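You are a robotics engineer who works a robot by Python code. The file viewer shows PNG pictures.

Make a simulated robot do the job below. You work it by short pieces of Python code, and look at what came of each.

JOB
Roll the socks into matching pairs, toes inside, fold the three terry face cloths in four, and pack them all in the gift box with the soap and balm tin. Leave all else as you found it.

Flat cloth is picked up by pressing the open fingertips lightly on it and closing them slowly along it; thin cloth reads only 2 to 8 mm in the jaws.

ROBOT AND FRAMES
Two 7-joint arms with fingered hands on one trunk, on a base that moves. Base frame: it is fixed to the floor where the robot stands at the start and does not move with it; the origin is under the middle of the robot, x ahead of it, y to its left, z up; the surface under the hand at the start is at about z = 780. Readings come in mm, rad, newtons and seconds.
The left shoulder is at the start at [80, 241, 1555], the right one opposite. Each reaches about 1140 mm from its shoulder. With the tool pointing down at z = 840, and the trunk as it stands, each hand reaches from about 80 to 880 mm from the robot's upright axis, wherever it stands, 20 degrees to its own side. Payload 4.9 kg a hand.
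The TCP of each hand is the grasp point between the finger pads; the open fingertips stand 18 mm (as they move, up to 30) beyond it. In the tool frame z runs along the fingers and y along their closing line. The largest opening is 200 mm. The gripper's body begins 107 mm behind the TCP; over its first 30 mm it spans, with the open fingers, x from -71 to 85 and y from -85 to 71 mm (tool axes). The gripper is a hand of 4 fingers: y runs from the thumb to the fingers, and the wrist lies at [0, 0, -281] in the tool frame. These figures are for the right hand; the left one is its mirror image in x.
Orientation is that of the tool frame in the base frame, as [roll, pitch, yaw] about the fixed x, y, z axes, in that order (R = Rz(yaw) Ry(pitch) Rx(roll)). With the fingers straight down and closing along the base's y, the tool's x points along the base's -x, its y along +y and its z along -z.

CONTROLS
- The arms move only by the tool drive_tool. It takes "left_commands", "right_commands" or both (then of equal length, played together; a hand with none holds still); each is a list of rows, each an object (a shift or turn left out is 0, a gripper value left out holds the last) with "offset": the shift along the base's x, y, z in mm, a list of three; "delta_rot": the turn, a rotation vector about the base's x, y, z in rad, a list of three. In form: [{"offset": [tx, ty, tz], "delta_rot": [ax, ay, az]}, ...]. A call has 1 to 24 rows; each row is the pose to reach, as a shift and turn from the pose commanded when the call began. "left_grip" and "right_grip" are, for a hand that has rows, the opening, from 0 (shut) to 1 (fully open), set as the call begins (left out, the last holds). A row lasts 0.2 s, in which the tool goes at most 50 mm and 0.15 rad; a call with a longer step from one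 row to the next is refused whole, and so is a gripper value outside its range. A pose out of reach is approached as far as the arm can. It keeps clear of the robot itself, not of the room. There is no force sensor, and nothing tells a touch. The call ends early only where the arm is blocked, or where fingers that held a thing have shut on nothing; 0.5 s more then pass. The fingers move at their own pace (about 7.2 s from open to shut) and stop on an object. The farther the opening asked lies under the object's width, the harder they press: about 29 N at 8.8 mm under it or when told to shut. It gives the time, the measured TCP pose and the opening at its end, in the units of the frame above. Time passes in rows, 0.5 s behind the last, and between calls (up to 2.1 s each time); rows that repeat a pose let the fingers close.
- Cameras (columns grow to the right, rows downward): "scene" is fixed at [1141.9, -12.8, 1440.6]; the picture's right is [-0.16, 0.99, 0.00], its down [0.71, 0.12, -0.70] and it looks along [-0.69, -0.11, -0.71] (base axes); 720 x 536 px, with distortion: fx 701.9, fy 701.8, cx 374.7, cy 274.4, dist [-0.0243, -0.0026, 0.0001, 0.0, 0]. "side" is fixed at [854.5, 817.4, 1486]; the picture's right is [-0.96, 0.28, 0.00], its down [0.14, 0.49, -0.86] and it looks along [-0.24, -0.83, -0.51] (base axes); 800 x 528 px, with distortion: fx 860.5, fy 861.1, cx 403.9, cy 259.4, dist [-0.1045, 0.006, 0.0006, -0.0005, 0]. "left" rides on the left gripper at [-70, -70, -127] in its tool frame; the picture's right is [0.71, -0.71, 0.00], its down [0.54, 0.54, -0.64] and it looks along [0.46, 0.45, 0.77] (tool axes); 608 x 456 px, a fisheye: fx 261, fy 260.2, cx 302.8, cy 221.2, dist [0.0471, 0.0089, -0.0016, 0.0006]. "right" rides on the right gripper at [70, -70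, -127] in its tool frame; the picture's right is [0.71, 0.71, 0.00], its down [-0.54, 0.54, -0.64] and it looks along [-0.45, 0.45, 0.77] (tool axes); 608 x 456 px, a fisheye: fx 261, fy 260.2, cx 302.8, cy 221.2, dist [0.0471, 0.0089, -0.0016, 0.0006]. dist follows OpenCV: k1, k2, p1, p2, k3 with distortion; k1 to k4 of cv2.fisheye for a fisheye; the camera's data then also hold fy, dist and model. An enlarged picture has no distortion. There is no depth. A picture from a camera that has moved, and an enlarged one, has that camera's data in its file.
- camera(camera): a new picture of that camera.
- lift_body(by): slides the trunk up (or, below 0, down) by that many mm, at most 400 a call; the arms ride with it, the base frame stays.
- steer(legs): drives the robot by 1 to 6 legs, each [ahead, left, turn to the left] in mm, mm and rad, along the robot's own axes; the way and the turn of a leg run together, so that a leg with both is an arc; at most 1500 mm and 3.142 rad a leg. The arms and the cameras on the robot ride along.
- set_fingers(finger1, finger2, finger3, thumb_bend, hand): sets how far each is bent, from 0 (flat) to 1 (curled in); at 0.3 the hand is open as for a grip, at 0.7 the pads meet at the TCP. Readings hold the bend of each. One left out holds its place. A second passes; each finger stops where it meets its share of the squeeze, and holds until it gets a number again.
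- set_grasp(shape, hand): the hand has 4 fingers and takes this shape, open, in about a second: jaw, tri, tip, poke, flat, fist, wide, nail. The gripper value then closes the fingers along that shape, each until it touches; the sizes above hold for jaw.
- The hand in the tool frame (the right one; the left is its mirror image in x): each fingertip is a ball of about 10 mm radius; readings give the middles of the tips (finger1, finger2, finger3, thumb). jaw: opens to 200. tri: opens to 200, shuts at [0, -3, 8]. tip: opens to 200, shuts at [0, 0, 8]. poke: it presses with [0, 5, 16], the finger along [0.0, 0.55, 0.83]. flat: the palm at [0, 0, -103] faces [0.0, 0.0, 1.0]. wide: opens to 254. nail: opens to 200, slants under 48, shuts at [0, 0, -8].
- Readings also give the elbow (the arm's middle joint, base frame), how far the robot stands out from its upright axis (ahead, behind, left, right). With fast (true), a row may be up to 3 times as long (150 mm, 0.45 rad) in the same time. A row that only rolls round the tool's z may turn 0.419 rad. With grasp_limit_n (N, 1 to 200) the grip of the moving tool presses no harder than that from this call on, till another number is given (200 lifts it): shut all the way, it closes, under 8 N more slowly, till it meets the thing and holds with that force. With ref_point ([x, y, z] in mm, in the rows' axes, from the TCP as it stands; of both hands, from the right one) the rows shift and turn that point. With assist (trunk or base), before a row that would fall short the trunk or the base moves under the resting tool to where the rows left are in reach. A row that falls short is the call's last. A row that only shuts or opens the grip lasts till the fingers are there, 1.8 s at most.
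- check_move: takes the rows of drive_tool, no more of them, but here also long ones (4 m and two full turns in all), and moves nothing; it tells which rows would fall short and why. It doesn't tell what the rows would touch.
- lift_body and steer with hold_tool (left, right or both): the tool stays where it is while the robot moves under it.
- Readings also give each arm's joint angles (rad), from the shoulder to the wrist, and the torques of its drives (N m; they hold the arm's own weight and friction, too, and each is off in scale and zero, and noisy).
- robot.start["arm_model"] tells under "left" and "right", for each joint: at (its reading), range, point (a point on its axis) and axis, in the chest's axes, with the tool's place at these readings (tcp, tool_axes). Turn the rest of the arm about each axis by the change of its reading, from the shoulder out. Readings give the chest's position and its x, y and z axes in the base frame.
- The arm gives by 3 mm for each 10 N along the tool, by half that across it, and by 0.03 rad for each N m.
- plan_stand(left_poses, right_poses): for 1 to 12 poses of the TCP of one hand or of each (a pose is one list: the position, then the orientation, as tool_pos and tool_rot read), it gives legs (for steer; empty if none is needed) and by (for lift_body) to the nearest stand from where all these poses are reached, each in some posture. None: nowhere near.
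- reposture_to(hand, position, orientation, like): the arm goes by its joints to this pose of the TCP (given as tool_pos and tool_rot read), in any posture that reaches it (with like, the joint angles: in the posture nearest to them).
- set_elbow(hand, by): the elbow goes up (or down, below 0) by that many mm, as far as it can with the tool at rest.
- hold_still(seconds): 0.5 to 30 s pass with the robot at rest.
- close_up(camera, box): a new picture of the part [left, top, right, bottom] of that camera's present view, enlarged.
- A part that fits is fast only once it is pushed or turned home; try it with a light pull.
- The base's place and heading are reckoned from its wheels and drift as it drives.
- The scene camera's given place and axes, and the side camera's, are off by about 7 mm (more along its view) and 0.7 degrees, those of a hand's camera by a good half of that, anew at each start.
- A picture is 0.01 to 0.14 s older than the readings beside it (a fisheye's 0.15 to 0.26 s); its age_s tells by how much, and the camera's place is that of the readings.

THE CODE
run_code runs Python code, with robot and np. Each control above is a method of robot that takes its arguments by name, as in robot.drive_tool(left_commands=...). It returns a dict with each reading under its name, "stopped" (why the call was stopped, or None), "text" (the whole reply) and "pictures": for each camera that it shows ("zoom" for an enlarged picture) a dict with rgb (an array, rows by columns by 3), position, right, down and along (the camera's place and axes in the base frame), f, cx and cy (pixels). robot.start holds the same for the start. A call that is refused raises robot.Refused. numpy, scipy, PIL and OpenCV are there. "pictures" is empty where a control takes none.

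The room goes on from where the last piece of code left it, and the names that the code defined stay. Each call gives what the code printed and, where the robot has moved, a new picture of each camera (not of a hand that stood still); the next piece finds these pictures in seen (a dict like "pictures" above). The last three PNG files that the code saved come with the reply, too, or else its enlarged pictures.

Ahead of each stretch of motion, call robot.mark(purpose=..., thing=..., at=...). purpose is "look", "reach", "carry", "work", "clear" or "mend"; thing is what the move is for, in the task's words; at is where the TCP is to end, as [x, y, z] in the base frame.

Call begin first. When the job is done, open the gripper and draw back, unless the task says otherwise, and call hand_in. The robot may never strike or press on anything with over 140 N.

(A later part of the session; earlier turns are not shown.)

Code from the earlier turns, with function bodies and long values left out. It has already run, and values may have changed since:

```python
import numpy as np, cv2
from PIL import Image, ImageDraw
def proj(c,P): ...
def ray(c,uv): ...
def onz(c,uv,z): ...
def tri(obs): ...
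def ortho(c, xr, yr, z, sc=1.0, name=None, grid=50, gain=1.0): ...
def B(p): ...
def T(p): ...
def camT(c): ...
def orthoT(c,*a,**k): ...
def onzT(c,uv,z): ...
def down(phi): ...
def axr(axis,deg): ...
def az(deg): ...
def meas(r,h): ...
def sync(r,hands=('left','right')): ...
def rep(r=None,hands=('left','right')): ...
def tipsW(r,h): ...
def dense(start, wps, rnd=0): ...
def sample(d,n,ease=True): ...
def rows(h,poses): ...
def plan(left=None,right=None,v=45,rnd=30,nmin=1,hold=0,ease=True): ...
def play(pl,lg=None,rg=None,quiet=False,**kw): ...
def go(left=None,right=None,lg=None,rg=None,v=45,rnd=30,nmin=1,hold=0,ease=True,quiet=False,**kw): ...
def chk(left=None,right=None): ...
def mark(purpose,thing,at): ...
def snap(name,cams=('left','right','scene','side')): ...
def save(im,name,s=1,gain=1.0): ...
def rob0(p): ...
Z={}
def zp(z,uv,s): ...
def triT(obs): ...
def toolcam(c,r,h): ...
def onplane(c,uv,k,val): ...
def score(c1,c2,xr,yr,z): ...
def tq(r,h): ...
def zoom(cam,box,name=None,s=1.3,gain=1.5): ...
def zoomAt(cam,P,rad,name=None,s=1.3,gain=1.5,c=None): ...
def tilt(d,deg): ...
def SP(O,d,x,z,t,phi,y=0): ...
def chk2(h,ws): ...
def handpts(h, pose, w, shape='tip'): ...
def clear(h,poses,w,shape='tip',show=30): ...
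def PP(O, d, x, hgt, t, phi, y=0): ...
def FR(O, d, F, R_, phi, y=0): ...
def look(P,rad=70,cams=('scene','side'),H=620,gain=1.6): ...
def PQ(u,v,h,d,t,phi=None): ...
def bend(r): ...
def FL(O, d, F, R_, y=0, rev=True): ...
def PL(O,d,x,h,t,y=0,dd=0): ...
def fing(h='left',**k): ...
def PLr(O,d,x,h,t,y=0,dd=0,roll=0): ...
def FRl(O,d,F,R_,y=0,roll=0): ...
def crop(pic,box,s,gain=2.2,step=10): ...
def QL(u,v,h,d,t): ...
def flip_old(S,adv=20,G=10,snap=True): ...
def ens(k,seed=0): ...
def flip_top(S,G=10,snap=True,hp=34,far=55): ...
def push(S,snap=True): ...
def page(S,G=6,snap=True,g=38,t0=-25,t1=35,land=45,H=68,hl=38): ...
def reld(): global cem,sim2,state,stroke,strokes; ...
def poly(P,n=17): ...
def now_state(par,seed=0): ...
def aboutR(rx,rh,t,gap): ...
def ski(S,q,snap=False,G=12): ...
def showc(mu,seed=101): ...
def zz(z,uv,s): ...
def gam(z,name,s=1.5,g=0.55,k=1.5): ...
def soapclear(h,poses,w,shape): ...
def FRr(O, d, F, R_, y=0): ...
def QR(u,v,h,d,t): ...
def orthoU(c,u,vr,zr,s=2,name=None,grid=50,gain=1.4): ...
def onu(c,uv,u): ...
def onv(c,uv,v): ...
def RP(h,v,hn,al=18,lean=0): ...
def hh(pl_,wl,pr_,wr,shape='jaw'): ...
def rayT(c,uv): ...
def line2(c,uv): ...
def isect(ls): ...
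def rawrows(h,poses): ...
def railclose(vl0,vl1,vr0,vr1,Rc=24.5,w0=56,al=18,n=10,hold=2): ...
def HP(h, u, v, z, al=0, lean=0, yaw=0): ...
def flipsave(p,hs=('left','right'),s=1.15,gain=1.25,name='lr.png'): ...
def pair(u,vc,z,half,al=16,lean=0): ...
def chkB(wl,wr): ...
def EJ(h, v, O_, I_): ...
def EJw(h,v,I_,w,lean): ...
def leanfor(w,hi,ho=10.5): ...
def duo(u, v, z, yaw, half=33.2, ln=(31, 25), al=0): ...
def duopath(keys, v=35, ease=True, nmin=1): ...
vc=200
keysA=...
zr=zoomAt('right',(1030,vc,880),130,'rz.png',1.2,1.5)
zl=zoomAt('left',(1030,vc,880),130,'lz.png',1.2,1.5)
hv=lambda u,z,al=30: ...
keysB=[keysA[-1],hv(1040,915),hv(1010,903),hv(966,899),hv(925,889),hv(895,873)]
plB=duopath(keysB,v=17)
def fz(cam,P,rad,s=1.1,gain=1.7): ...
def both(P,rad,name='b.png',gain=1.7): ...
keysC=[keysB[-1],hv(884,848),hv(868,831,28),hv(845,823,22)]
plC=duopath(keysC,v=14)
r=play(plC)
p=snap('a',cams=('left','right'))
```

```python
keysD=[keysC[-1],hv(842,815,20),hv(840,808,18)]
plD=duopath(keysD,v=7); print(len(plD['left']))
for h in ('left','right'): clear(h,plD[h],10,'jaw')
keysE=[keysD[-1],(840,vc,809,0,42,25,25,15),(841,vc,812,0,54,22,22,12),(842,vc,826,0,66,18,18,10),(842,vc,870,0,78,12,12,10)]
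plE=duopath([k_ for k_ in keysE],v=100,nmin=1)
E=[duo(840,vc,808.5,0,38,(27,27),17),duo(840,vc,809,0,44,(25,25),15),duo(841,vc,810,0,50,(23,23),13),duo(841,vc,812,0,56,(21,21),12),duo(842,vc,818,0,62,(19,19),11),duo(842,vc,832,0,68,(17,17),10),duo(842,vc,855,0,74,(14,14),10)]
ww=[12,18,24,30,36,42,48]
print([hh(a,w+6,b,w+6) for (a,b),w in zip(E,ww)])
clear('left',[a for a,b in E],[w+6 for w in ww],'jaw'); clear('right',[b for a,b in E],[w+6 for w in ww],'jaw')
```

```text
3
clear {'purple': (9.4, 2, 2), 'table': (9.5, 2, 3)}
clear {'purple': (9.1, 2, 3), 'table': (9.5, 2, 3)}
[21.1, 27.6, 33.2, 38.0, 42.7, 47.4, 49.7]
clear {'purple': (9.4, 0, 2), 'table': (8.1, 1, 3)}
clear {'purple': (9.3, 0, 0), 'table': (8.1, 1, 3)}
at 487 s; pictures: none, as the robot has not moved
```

```python
mark('work','pink face cloth: lay it down folded in four',plD['right'][-1][0])
r=play(plD)
mark('clear','pink face cloth: let go',E[-1][1][0])
E2=E+[duo(848,vc-2,885,0,80,(10,10),9),duo(858,vc-6,912,0,86,(6,6),8),duo(866,vc-10,930,0,90,(4,4),8)]
print([hh(a,56,b,56) for a,b in E2[-4:]])
r=play({'left':[a for a,b in E2],'right':[b for a,b in E2]},lg=56/200,rg=56/200)
p=snap('a',cams=('left','right'))
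both((885,vc,800),110,gain=1.4)
a=orthoT(p['right'],(780,980),(100,300),800,3,'o1.png',20,1.3)
b=orthoT(p['left'],(780,980),(100,300),800,3,'o2.png',20,1.3)
```

```text
left pos [838.3 238.3 815. ] err [0.4 1.4 0.3] roterr 0.2 y [ 0.57 -0.62  0.54] z [ 0.27 -0.47 -0.84] w 0.0 jaw q [ 0.94  1.28 -2.55  1.55  1.4  -0.07 -0.14]
right pos [836.9 163.  815.8] err [-0.9 -0.1  1.1] roterr 0.4 y [0.57 0.62 0.54] z [ 0.27  0.47 -0.84] w 9.5 jaw q [ 0.39  0.71 -1.83  1.39  0.54 -0.7   0.5 ]
t 487.9 stopped None base [257. -16.] 0.0 chest z 1555.3
[49.0, 51.3, 54.1, 57.6]
left pos [864.7 280.  939.2] err [-0.2 -0.6  1.3] roterr 0.2 y [ 0.69 -0.7   0.15] z [ 0.14 -0.07 -0.99] w 55.7 jaw q [ 0.99  1.38 -2.2   1.82  1.06 -0.9   0.28]
right pos [863.8  99.2 938.4] err [-1.1 -0.2  0.5] roterr 0.4 y [0.69 0.71 0.15] z [ 0.14  0.07 -0.99] w 56.6 jaw q [ 0.26  0.98 -1.72  1.53  0.84 -1.32  0.6 ]
t 490.4 stopped None base [256. -16.] 0.0 chest z 1554.8
at 490 s; pictures: scene, right, left, side, b.png, o1.png, o2.png
```

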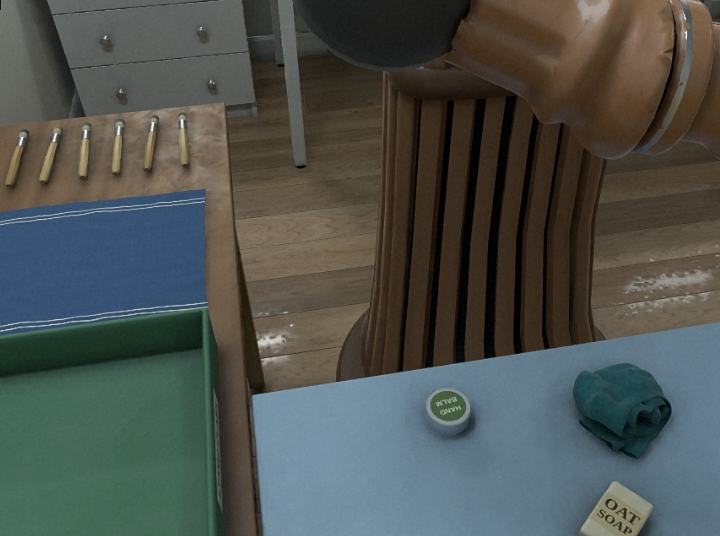

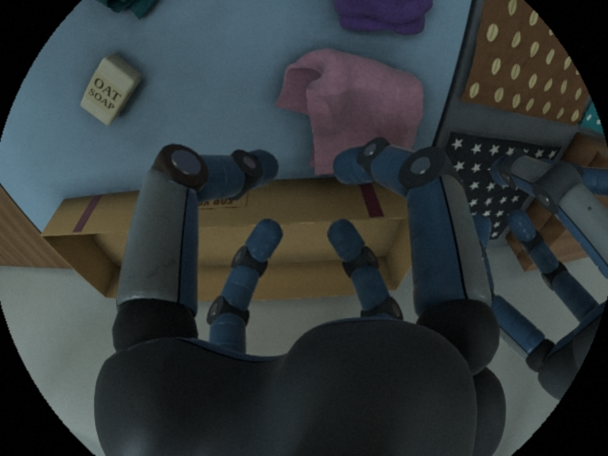

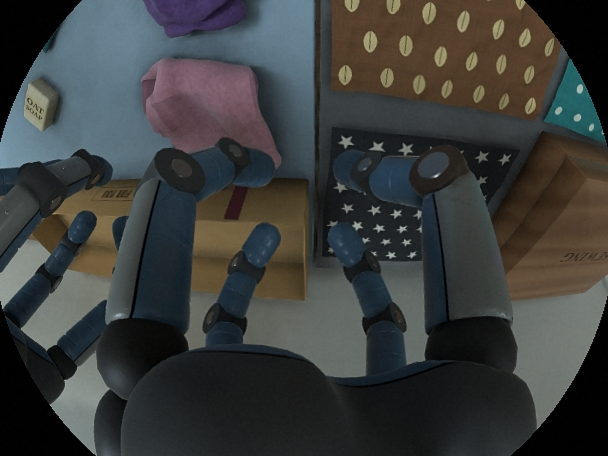

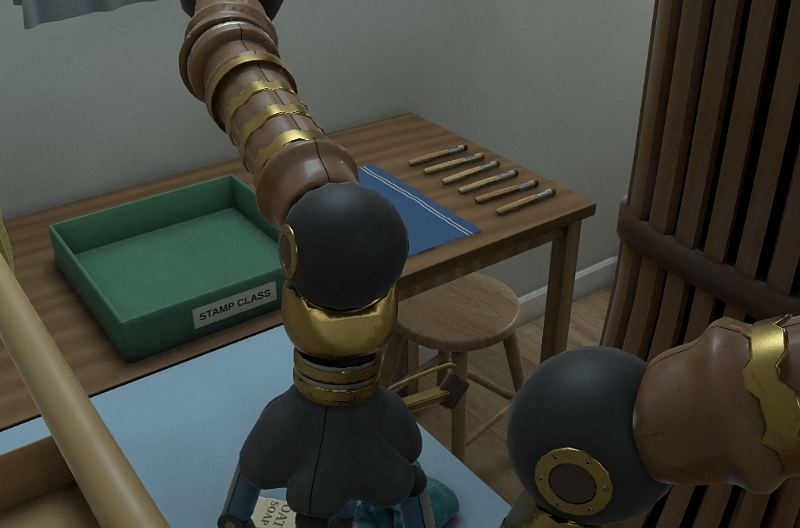

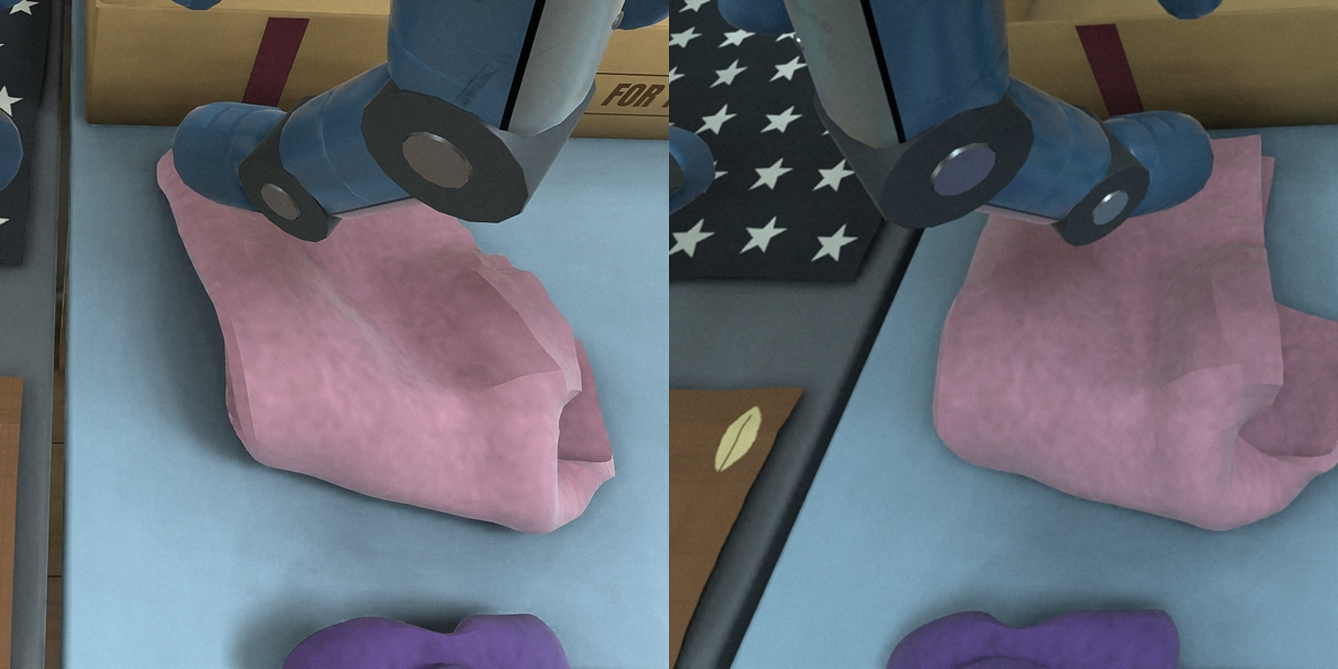

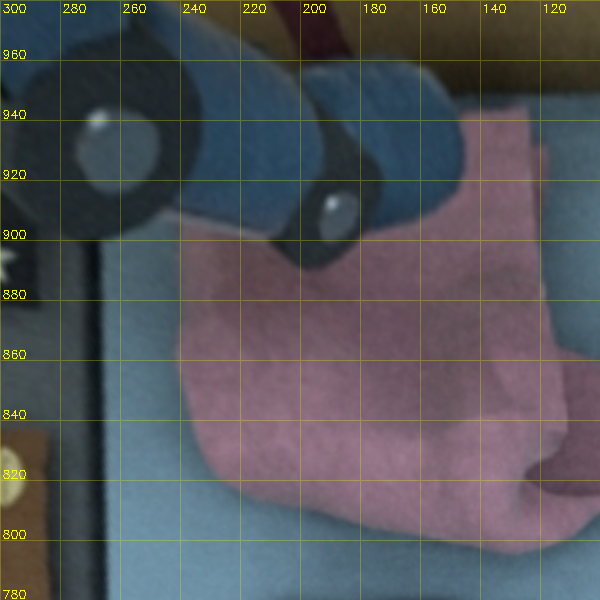

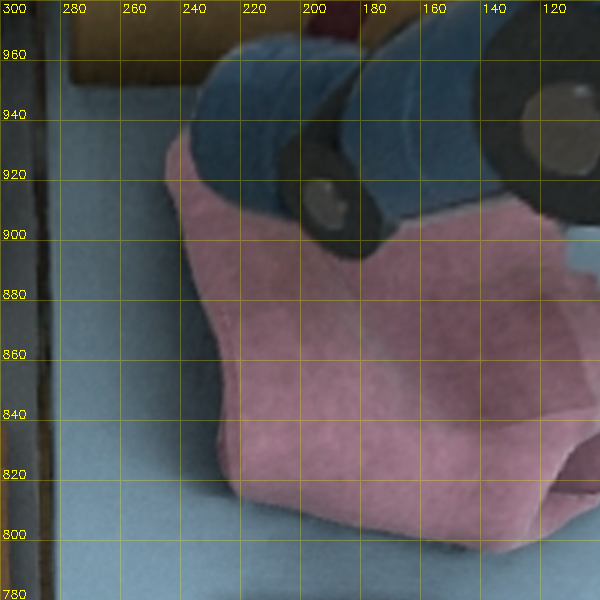

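```python
z1_=zoomAt('right',(860,130,795),75); z2_=zoomAt('left',(860,150,795),85)
Image.fromarray(np.clip(cv2.resize(z1_['rgb'][::-1,::-1],None,fx=1.5,fy=1.5,interpolation=cv2.INTER_CUBIC)*1.7,0,255).astype(np.uint8)).save('rz.png')
a=orthoT(p['right'],(770,980),(50,280),787,3.5,'o1.png',20,1.5)
Image.fromarray(np.clip(cv2.resize(z2_['rgb'][::-1,::-1],None,fx=1.5,fy=1.5,interpolation=cv2.INTER_CUBIC)*1.5,0,255).astype(np.uint8)).save('lz.png')
```

```text
at 490 s; pictures: rz.png, o1.png, lz.png
```

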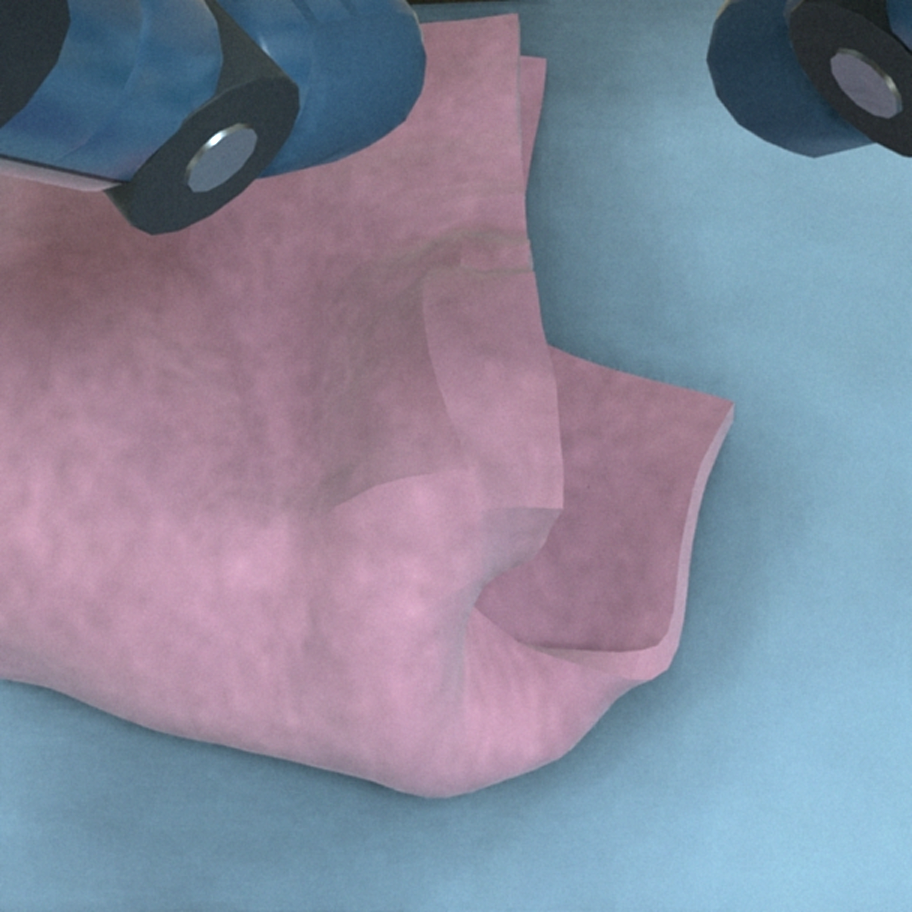

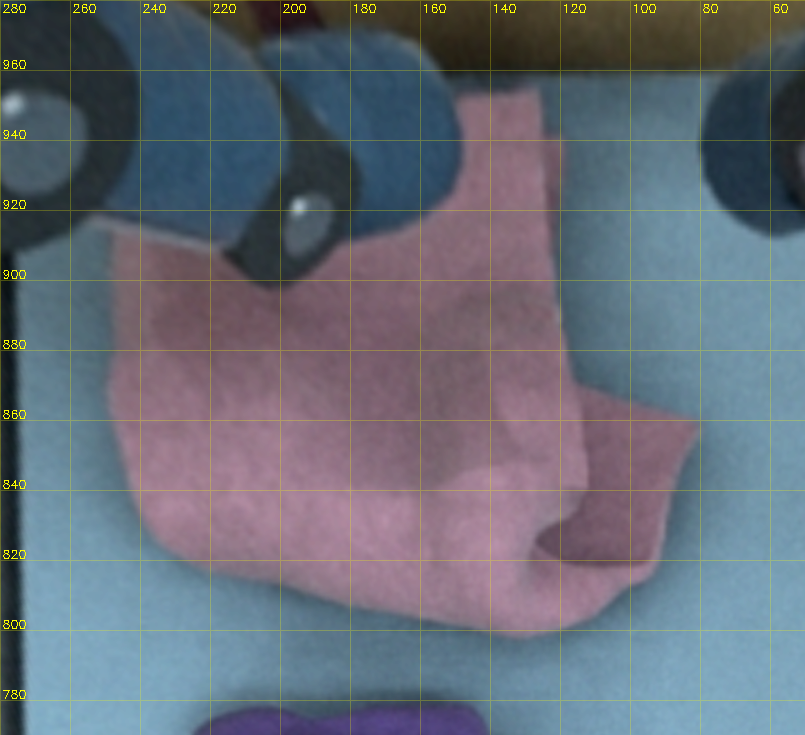

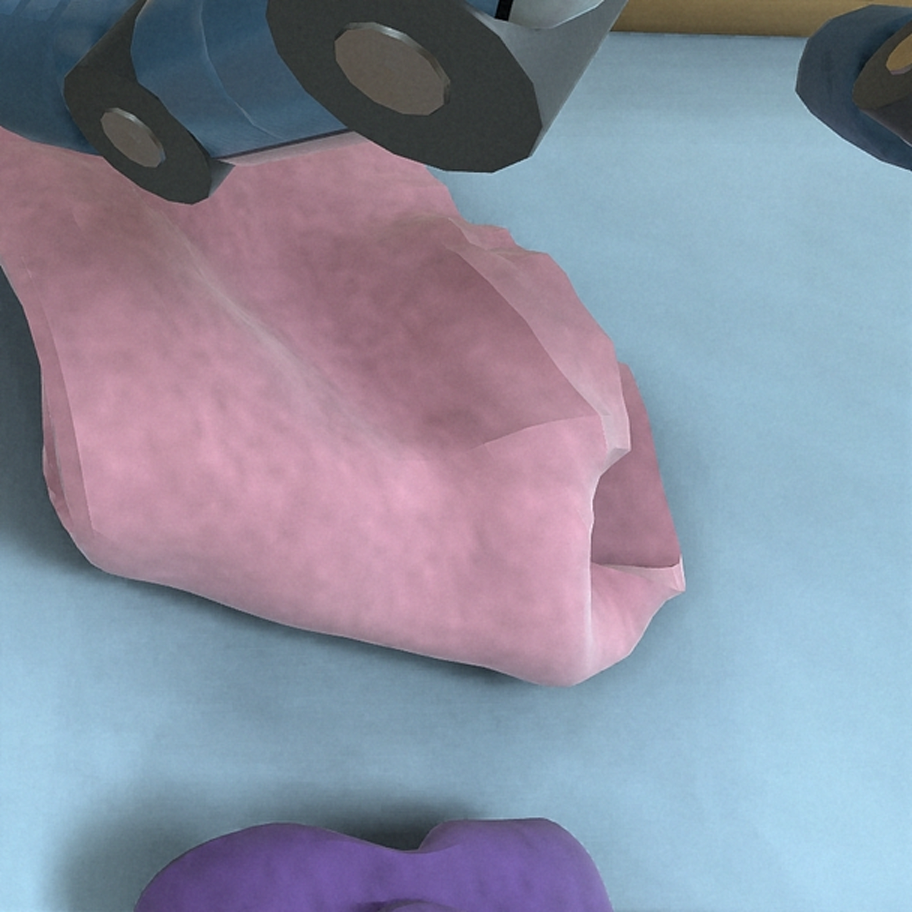

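```python
def unflip(z,xy,s): 
    H,W=z['rgb'].shape[:2]; return np.array([W-1-xy[0]/s,H-1-xy[1]/s])
print('kink',triT([(z1_,unflip(z1_,(562,508),1.5)),(z2_,unflip(z2_,(630,447),1.5))]))
print('notch',triT([(z1_,unflip(z1_,(532,268),1.5)),(z2_,unflip(z2_,(512,240),1.5))]))
print('hem',triT([(z1_,unflip(z1_,(668,668),1.5)),(z2_,unflip(z2_,(684,590),1.5))]))
for z_ in (790,800,810): print(z_,onzT(z1_,unflip(z1_,(518,15),1.5),z_).round(),onzT(z1_,unflip(z1_,(546,58),1.5),z_).round(),onzT(z1_,unflip(z1_,(734,402),1.5),z_).round())
def SJ(h,u,I_,w,lean,al=0):
    # side pinch across v (yaw 0): inner balls at I_=(v,h)
    a=(w/2+10)/2**.5; s=1 if h=='left' else -1
    return HP(h,u,I_[0]+s*a*np.cos(np.radians(lean)),780+I_[1]-a*np.sin(np.radians(lean)),al,lean,0)
for u_,al in [(905,10),(903,8),(900,6)]:
    G=SJ('right',u_,(157,30),45,18,al); clear('right',[G],45,'jaw')
```

```text
kink (array([831.5, 110.4, 816.8]), array([0.9, 0.9]))
notch (array([872.8, 116.7, 820. ]), array([2.1, 2.1]))
hem (array([814.3,  94.4, 791.4]), array([0.4, 0.4]))
790 [952. 126. 790.] [939. 119. 790.] [858.  80. 790.]
800 [944. 125. 800.] [932. 118. 800.] [854.  81. 800.]
810 [936. 124. 810.] [924. 117. 810.] [850.  81. 810.]
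clear {'boxF': (5.7, 0, 2), 'table': (1.4, 0, 3)}
clear {'boxF': (6.0, 0, 2), 'table': (2.2, 0, 3)}
clear {'boxF': (7.3, 0, 2), 'table': (2.9, 0, 3)}
at 490 s; pictures: none, as the robot has not moved
```

```python
G0=SJ('right',900,(157,33),45,20,6); Gup=SJ('right',892,(150,85),45,16,7)
Lp=HP('left',830,420,960,8,8,-50)
clear('right',[Gup,G0],45,'jaw'); chkB([Lp,Lp],[Gup,G0])
mark('mend','pink face cloth: open the skewed fold',G0[0])
r=go([Lp],[Gup,G0],rg=45/200,v=22,nmin=8)
p=snap('a',cams=('left','right'))
both((890,165,800),100,gain=1.5)
```

```text
clear {'boxF': (7.1, 1, 2), 'table': (4.4, 1, 3)}
['every row is in reach']
left pos [829.8 421.2 968. ] err [-0.3 -0.3  0.2] roterr 0.4 y [-0.1  -0.97  0.2 ] z [-0.01 -0.2  -0.98] w 55.7 jaw q [ 1.19  1.5  -2.22  1.69  1.62 -0.85 -1.23]
right pos [898.4 132.7 813.1] err [-0.9  0.   0.5] roterr 0.3 y [0.68 0.66 0.32] z [ 0.1   0.34 -0.93] w 44.9 jaw q [ 0.21  0.81 -1.65  1.13  0.97 -0.86  0.24]
t 493.9 stopped None base [257. -16.] 0.0 chest z 1554.4
at 494 s; pictures: scene, right, left, side, b.png
```

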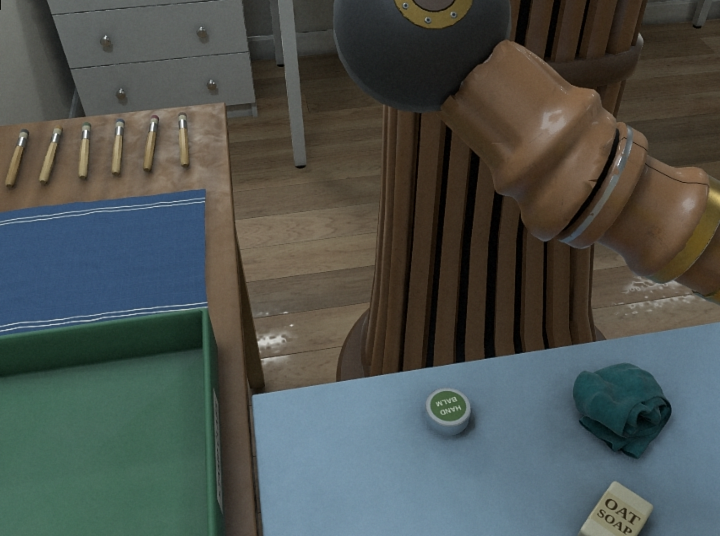

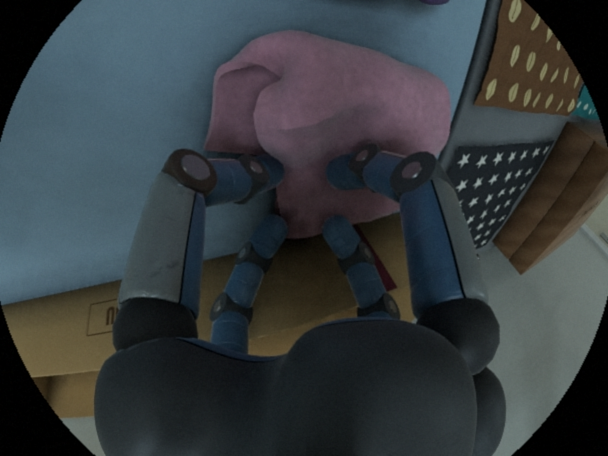

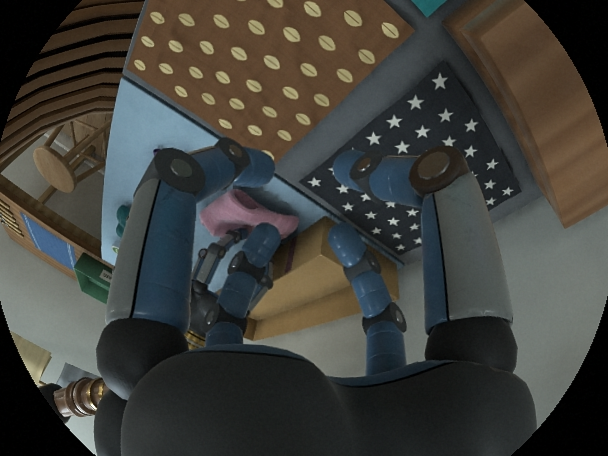

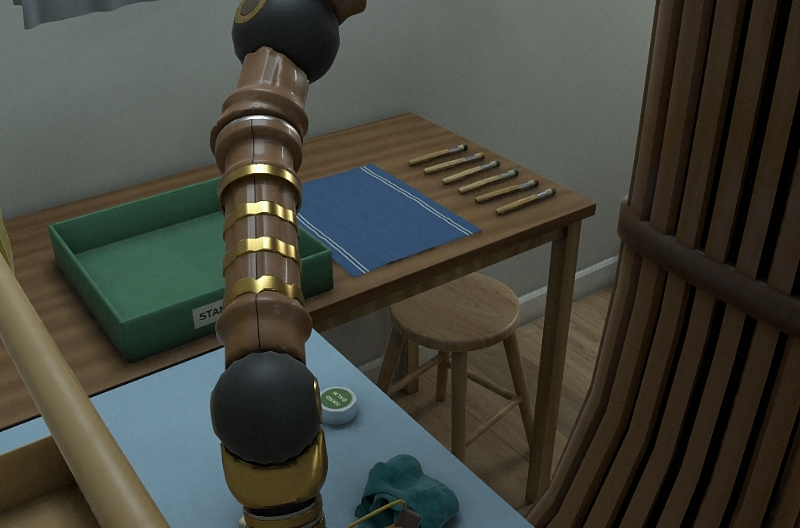

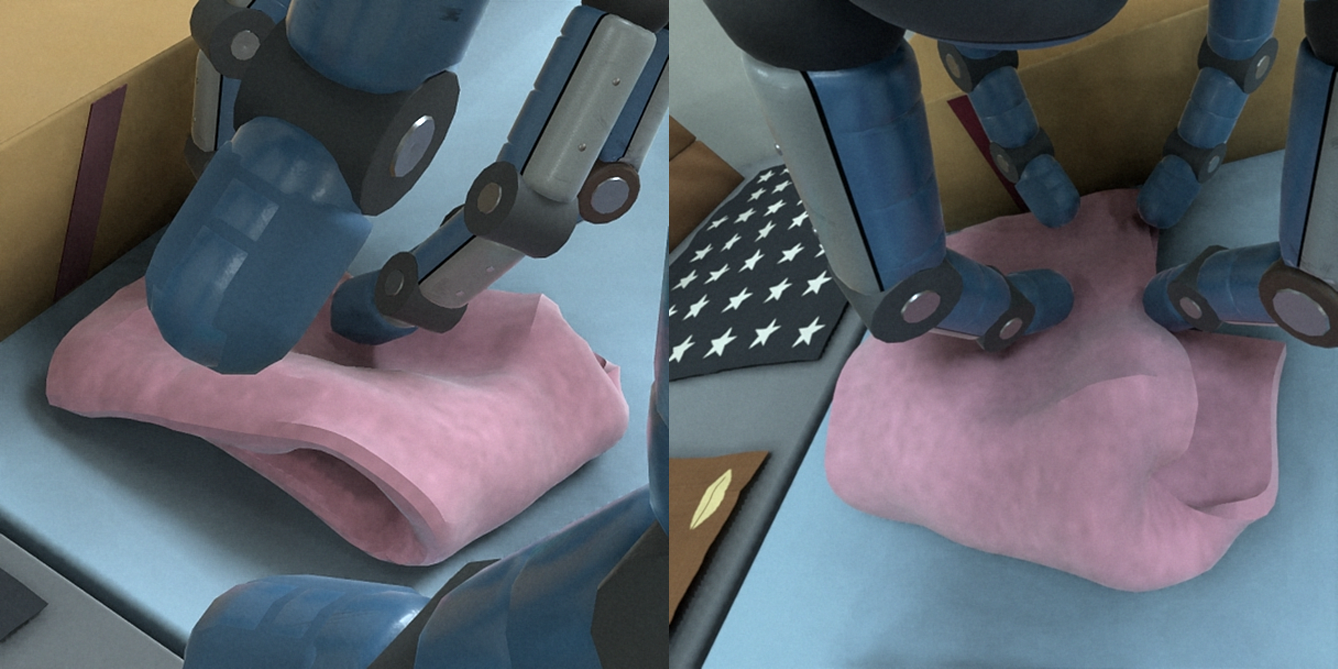

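```python
seq=[(41,28,14,900.5),(36,25,13,901.5),(30,23,12.5,902.5),(25,22,12.5,903.5),(19,22,12.5,904.5),(14,22,12.5,905),(10,22,12.5,905),(10,22,12.5,905),(10,22,12.5,905)]
R_=[SJ('right',u_,(159,hi),w,leanfor(w,hi,ho),4) for w,hi,ho,u_ in seq]
clear('right',R_,[s[0] for s in seq],'jaw')
r=play({'right':R_},rg=0,grasp_limit_n=10)
print(tipsW(r,'right'))
both((890,160,800),90,gain=1.5)
```

```text
clear {'boxF': (5.9, 0, 2), 'table': (0.8, 2, 3)}
right pos [904.9 145.6 806.5] err [ 0.4 -0.4  2.1] roterr 0.4 y [0.68 0.63 0.37] z [ 0.07  0.45 -0.89] w 16.9 jaw q [ 0.2   0.78 -1.59  1.04  1.13 -0.77  0.04]
t 496.2 stopped None base [257. -16.] 0.0 chest z 1554.8
[[892.5 160.8 806. ]
 [910.9 156.9 804.2]
 [914.4 138.7 794.4]
 [893.6 137.6 793.9]]
at 496 s; pictures: scene, right, side, b.png
```

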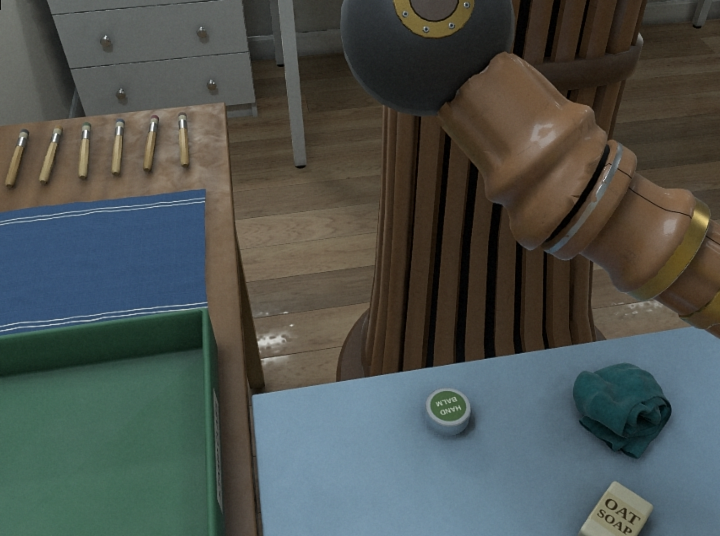

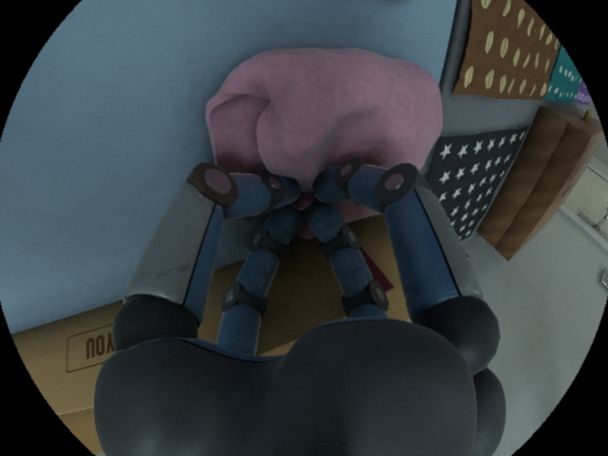

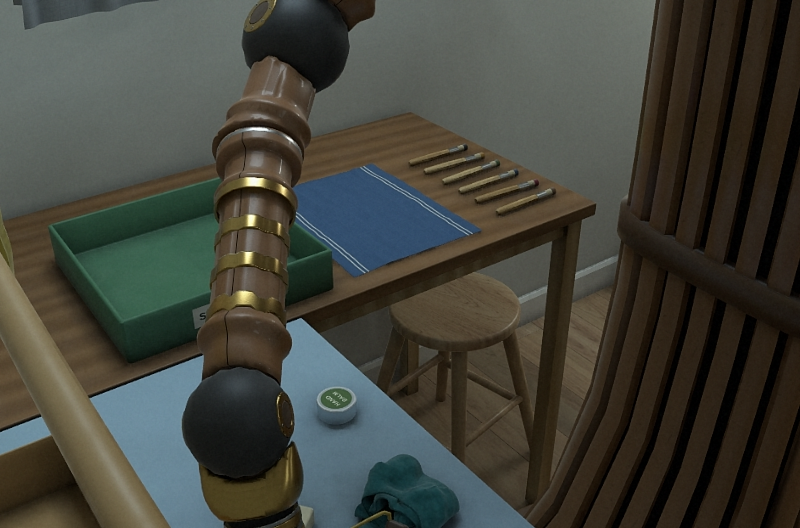

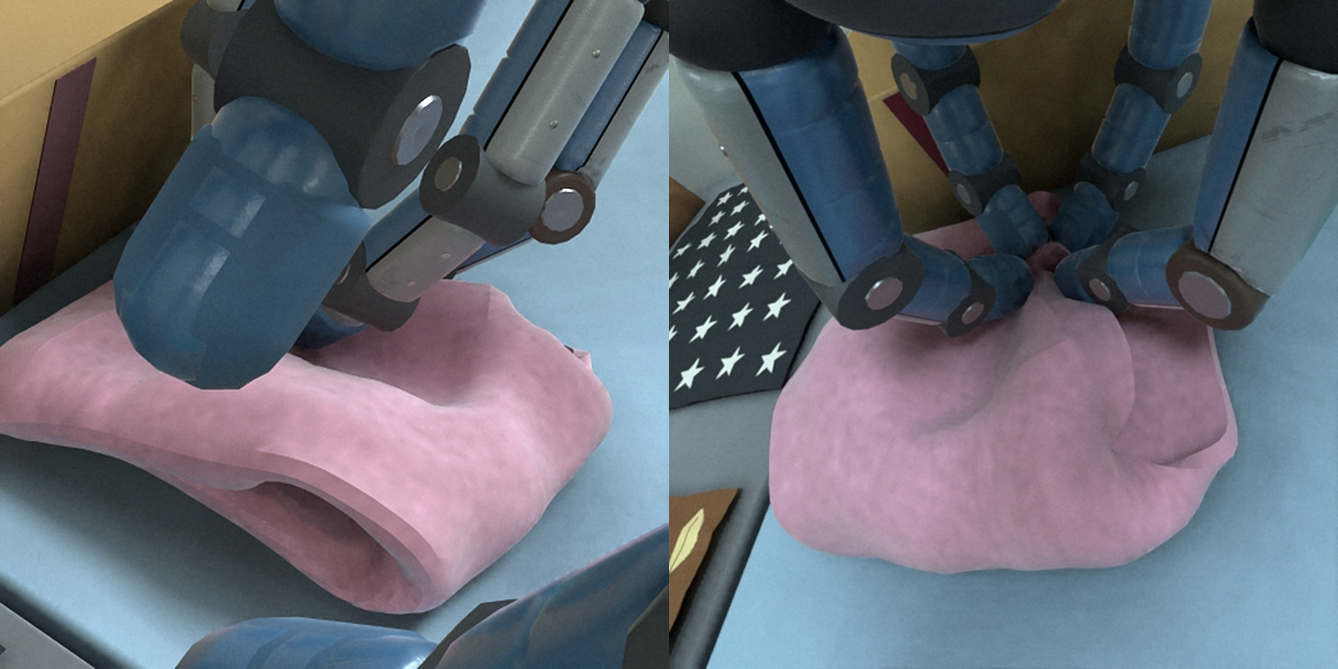

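```python
wr=[HP('right',899,149,840,5,26,0),HP('right',880,150,920,5,22,-15),HP('right',865,150,1000,3,15,-40)]
chk2('right',wr)
mark('mend','pink face cloth: open the skewed fold',wr[-1][0])
r=go(None,wr,v=22,nmin=8)
p=snap('a',cams=('left','right'))
both((860,175,900),150,gain=1.5)
```

```text
right ['every row is in reach']
right pos [ 862.8  148.8 1008.3] err [-0.6  0.1  0.6] roterr 0.4 y [0.97 0.07 0.22] z [ 0.21  0.16 -0.96] w 14.7 jaw q [ 0.23  0.84 -1.48  1.64  0.68 -1.48  1.24]
t 499.5 stopped None base [257. -16.] 0.0 chest z 1555.4
at 500 s; pictures: scene, right, side, b.png
```

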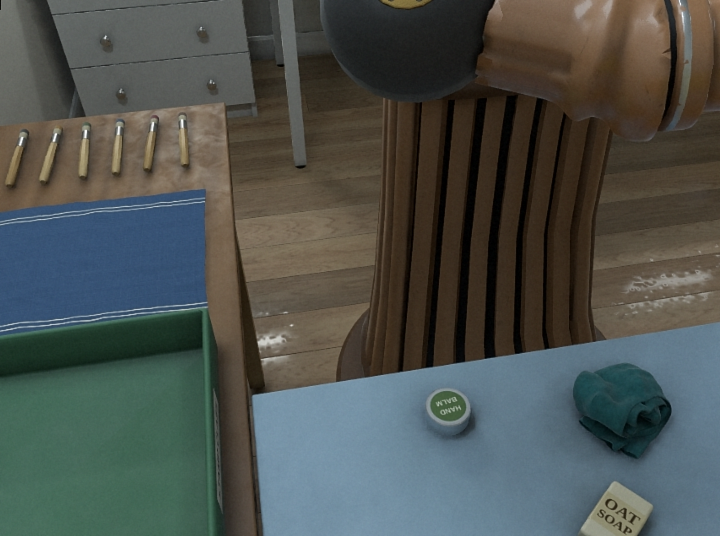

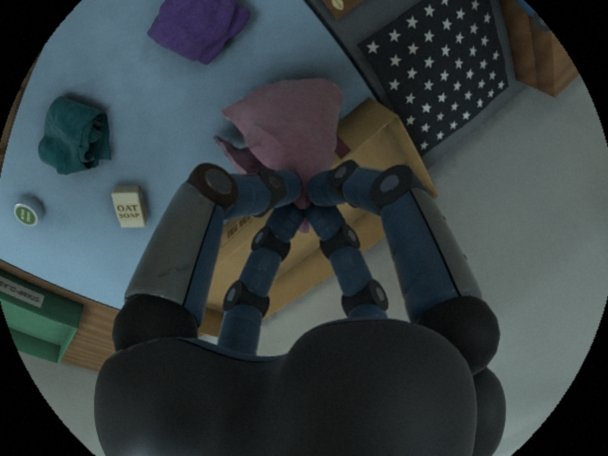

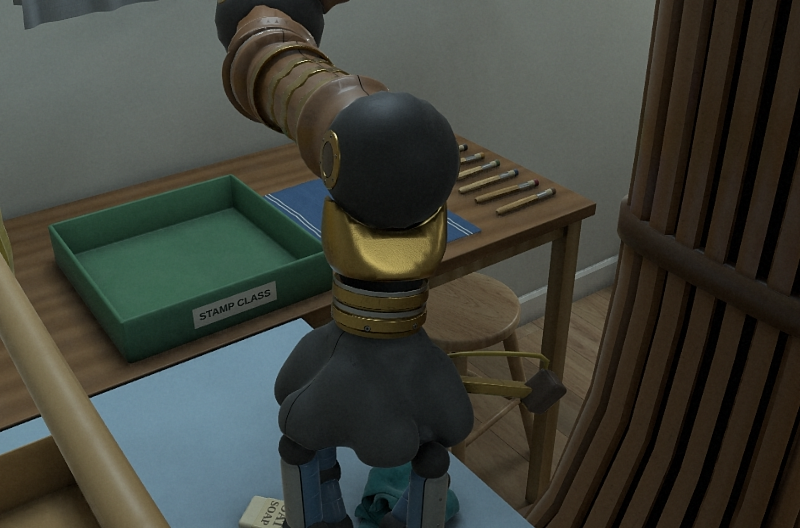

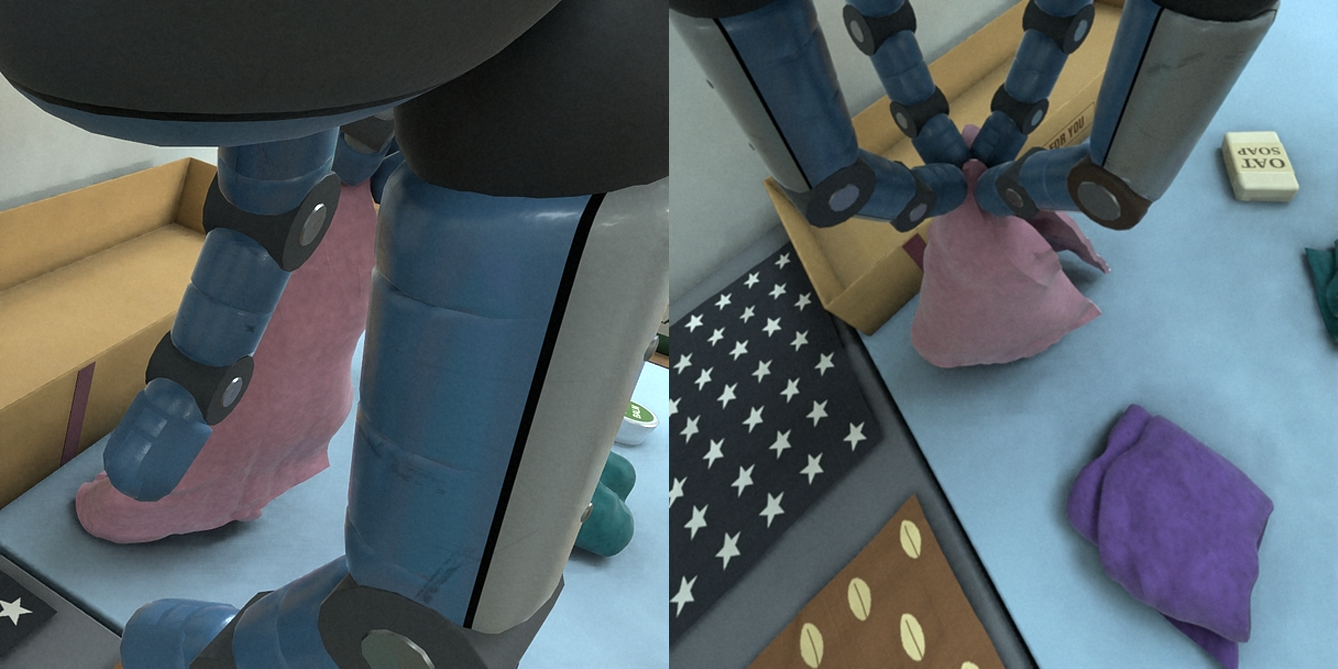

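```python
z1_=zoomAt('right',(860,150,850),110); z2_=zoomAt('left',(865,190,850),110)
for z,n in ((z1_,'rz.png'),(z2_,'lz.png')):
    Image.fromarray(np.clip(cv2.resize(z['rgb'][::-1,::-1],None,fx=1.4,fy=1.4,interpolation=cv2.INTER_CUBIC)*1.6,0,255).astype(np.uint8)).save(n)
flipsave(p,s=1.15)
```

```text
at 502 s; pictures: rz.png, lz.png, lr.png
```

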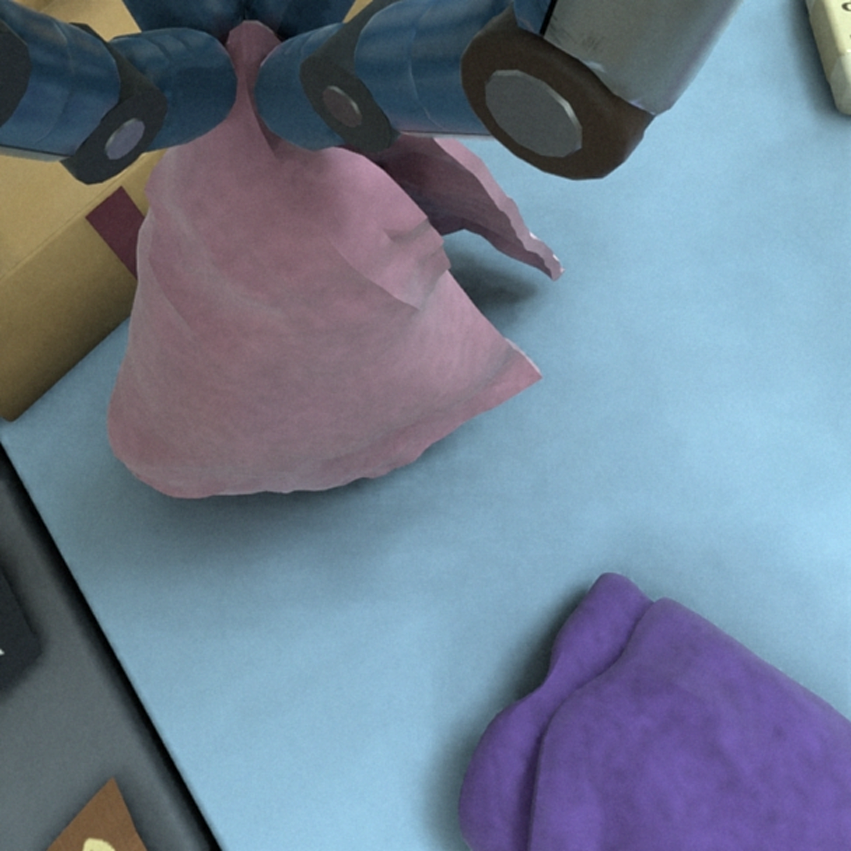

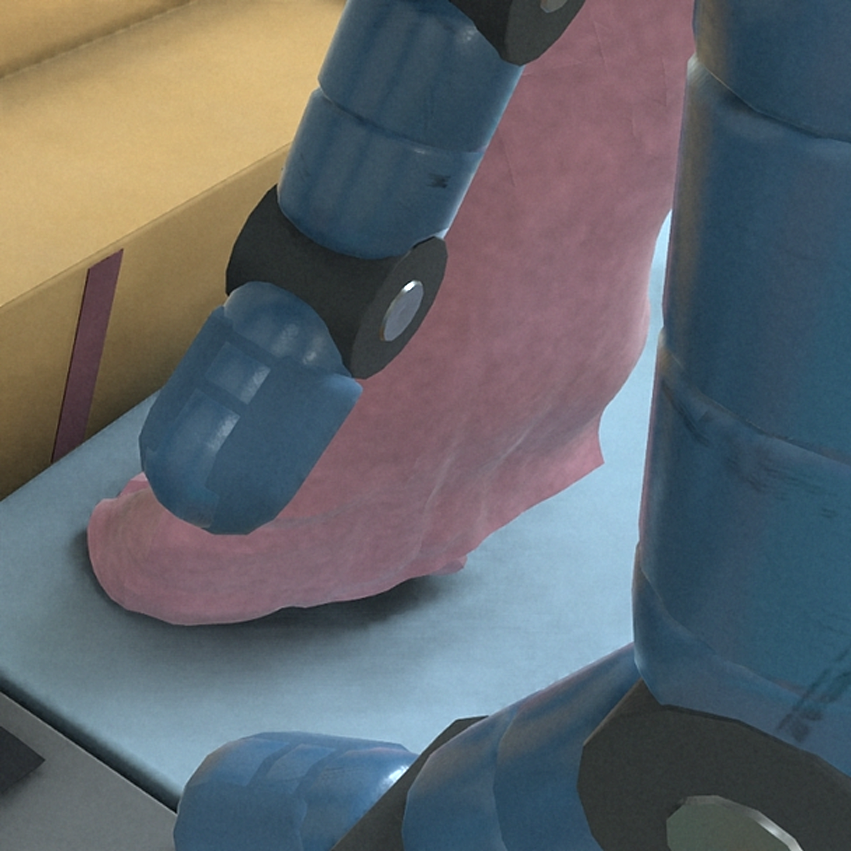

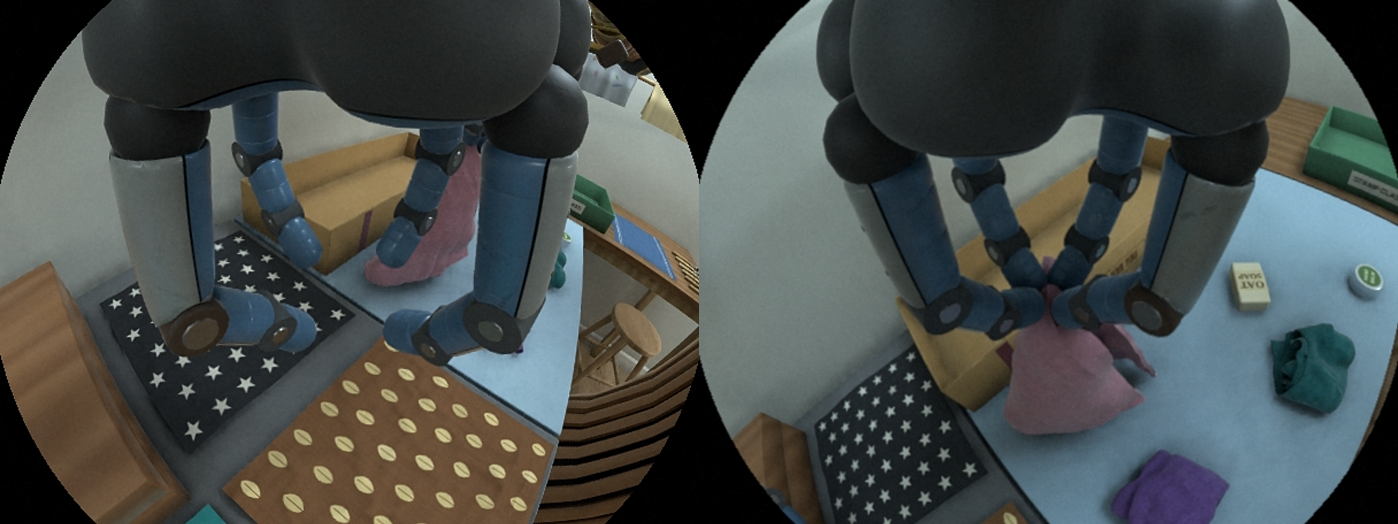

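```python
print('outer corner',triT([(z1_,unflip(z1_,(541,377),1.4)),(z2_,unflip(z2_,(603,463),1.4))]))
P0=np.array([865,150,1000.])
for nm,c,uv in [('inner corner',z1_,(560,272)),('B right cam',z1_,(130,470)),('B left cam',z2_,(100,560)),('low',z2_,(330,605))]:
    for z_ in (785,800,820,840):
        q=np.array(onzT(c,unflip(c,uv,1.4),z_)); print(nm,q.round(),np.linalg.norm(q-P0).round())
z=zoomAt('right',(865,150,995),45); Image.fromarray(np.clip(z['rgb'][::-1,::-1]*2.0,0,255).astype(np.uint8)).save('rz.png')
z=zoomAt('left',(865,150,970),70); Image.fromarray(np.clip(z['rgb'][::-1,::-1]*2.0,0,255).astype(np.uint8)).save('lz.png')
```

```text
outer corner (array([819.3, 120.9, 832.6]), array([1., 1.]))
inner corner [849.  73. 785.] 229.0
inner corner [845.  78. 800.] 213.0
inner corner [840.  85. 820.] 193.0
inner corner [835.  92. 840.] 173.0
B right cam [914. 244. 785.] 240.0
B right cam [907. 242. 800.] 224.0
B right cam [898. 239. 820.] 203.0
B right cam [889. 236. 840.] 183.0
B left cam [924. 225. 785.] 235.0
B left cam [916. 241. 800.] 226.0
B left cam [906. 261. 820.] 215.0
B left cam [895. 281. 840.] 209.0
low [862. 188. 785.] 218.0
low [858. 205. 800.] 208.0
low [851. 228. 820.] 197.0
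low [845. 251. 840.] 190.0
at 502 s; pictures: rz.png, lz.png
```

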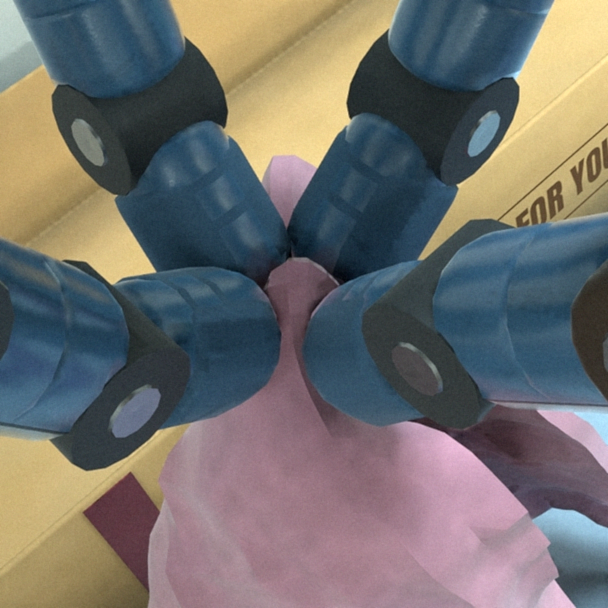

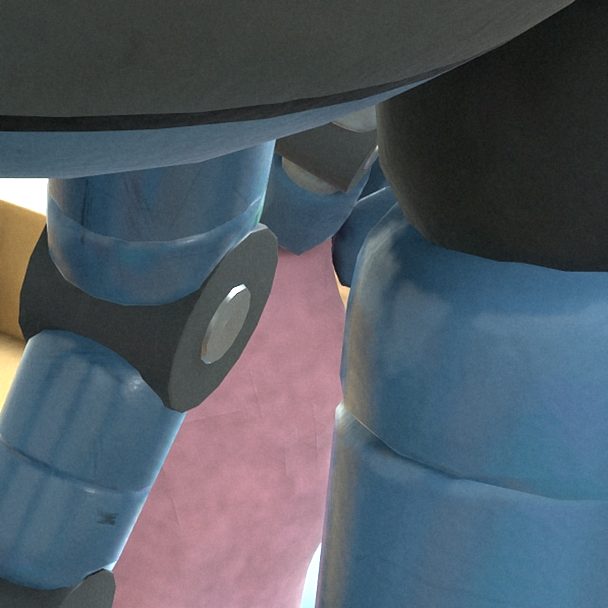

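```python
wr=[HP('right',872,138,1045,2,15,-65),HP('right',880,120,1095,0,15,-90)]
wl=[HP('left',770,320,985,25,5,-25),HP('left',725,165,975,42,0,0)]
chkB(wl,wr); print([hh(a,56,b,15) for a,b in zip(wl,wr)]); clear('left',wl,56,'jaw'); clear('right',wr,15,'jaw')
mark('mend','pink face cloth: take a second corner',wl[-1][0])
r=go(wl,wr,v=28,nmin=10)
p=snap('a',cams=('left','right'))
flipsave(p)
both((860,130,930),170,gain=1.5)
```

```text
['every row is in reach']
[69.9, 108.6]
clear {}
clear {}
left pos [719.8 164.9 980.6] err [ 0.2 -0.1 -0.3] roterr 0.2 y [ 0.52 -0.71  0.48] z [ 0.67 -0.   -0.74] w 55.9 jaw q [ 1.3   1.   -2.57  2.33 -0.26 -1.37  0.78]
right pos [ 877.2  119.9 1102.4] err [-0.7 -0.1 -0.3] roterr 0.3 y [ 0.68 -0.71  0.18] z [ 0.26 -0.   -0.97] w 13.4 jaw q [ 0.12  0.82 -1.23  1.72  0.56 -1.85  2.03]
t 506.1 stopped None base [256. -16.] 0.0 chest z 1555.1
at 506 s; pictures: scene, right, left, side, lr.png, b.png
```

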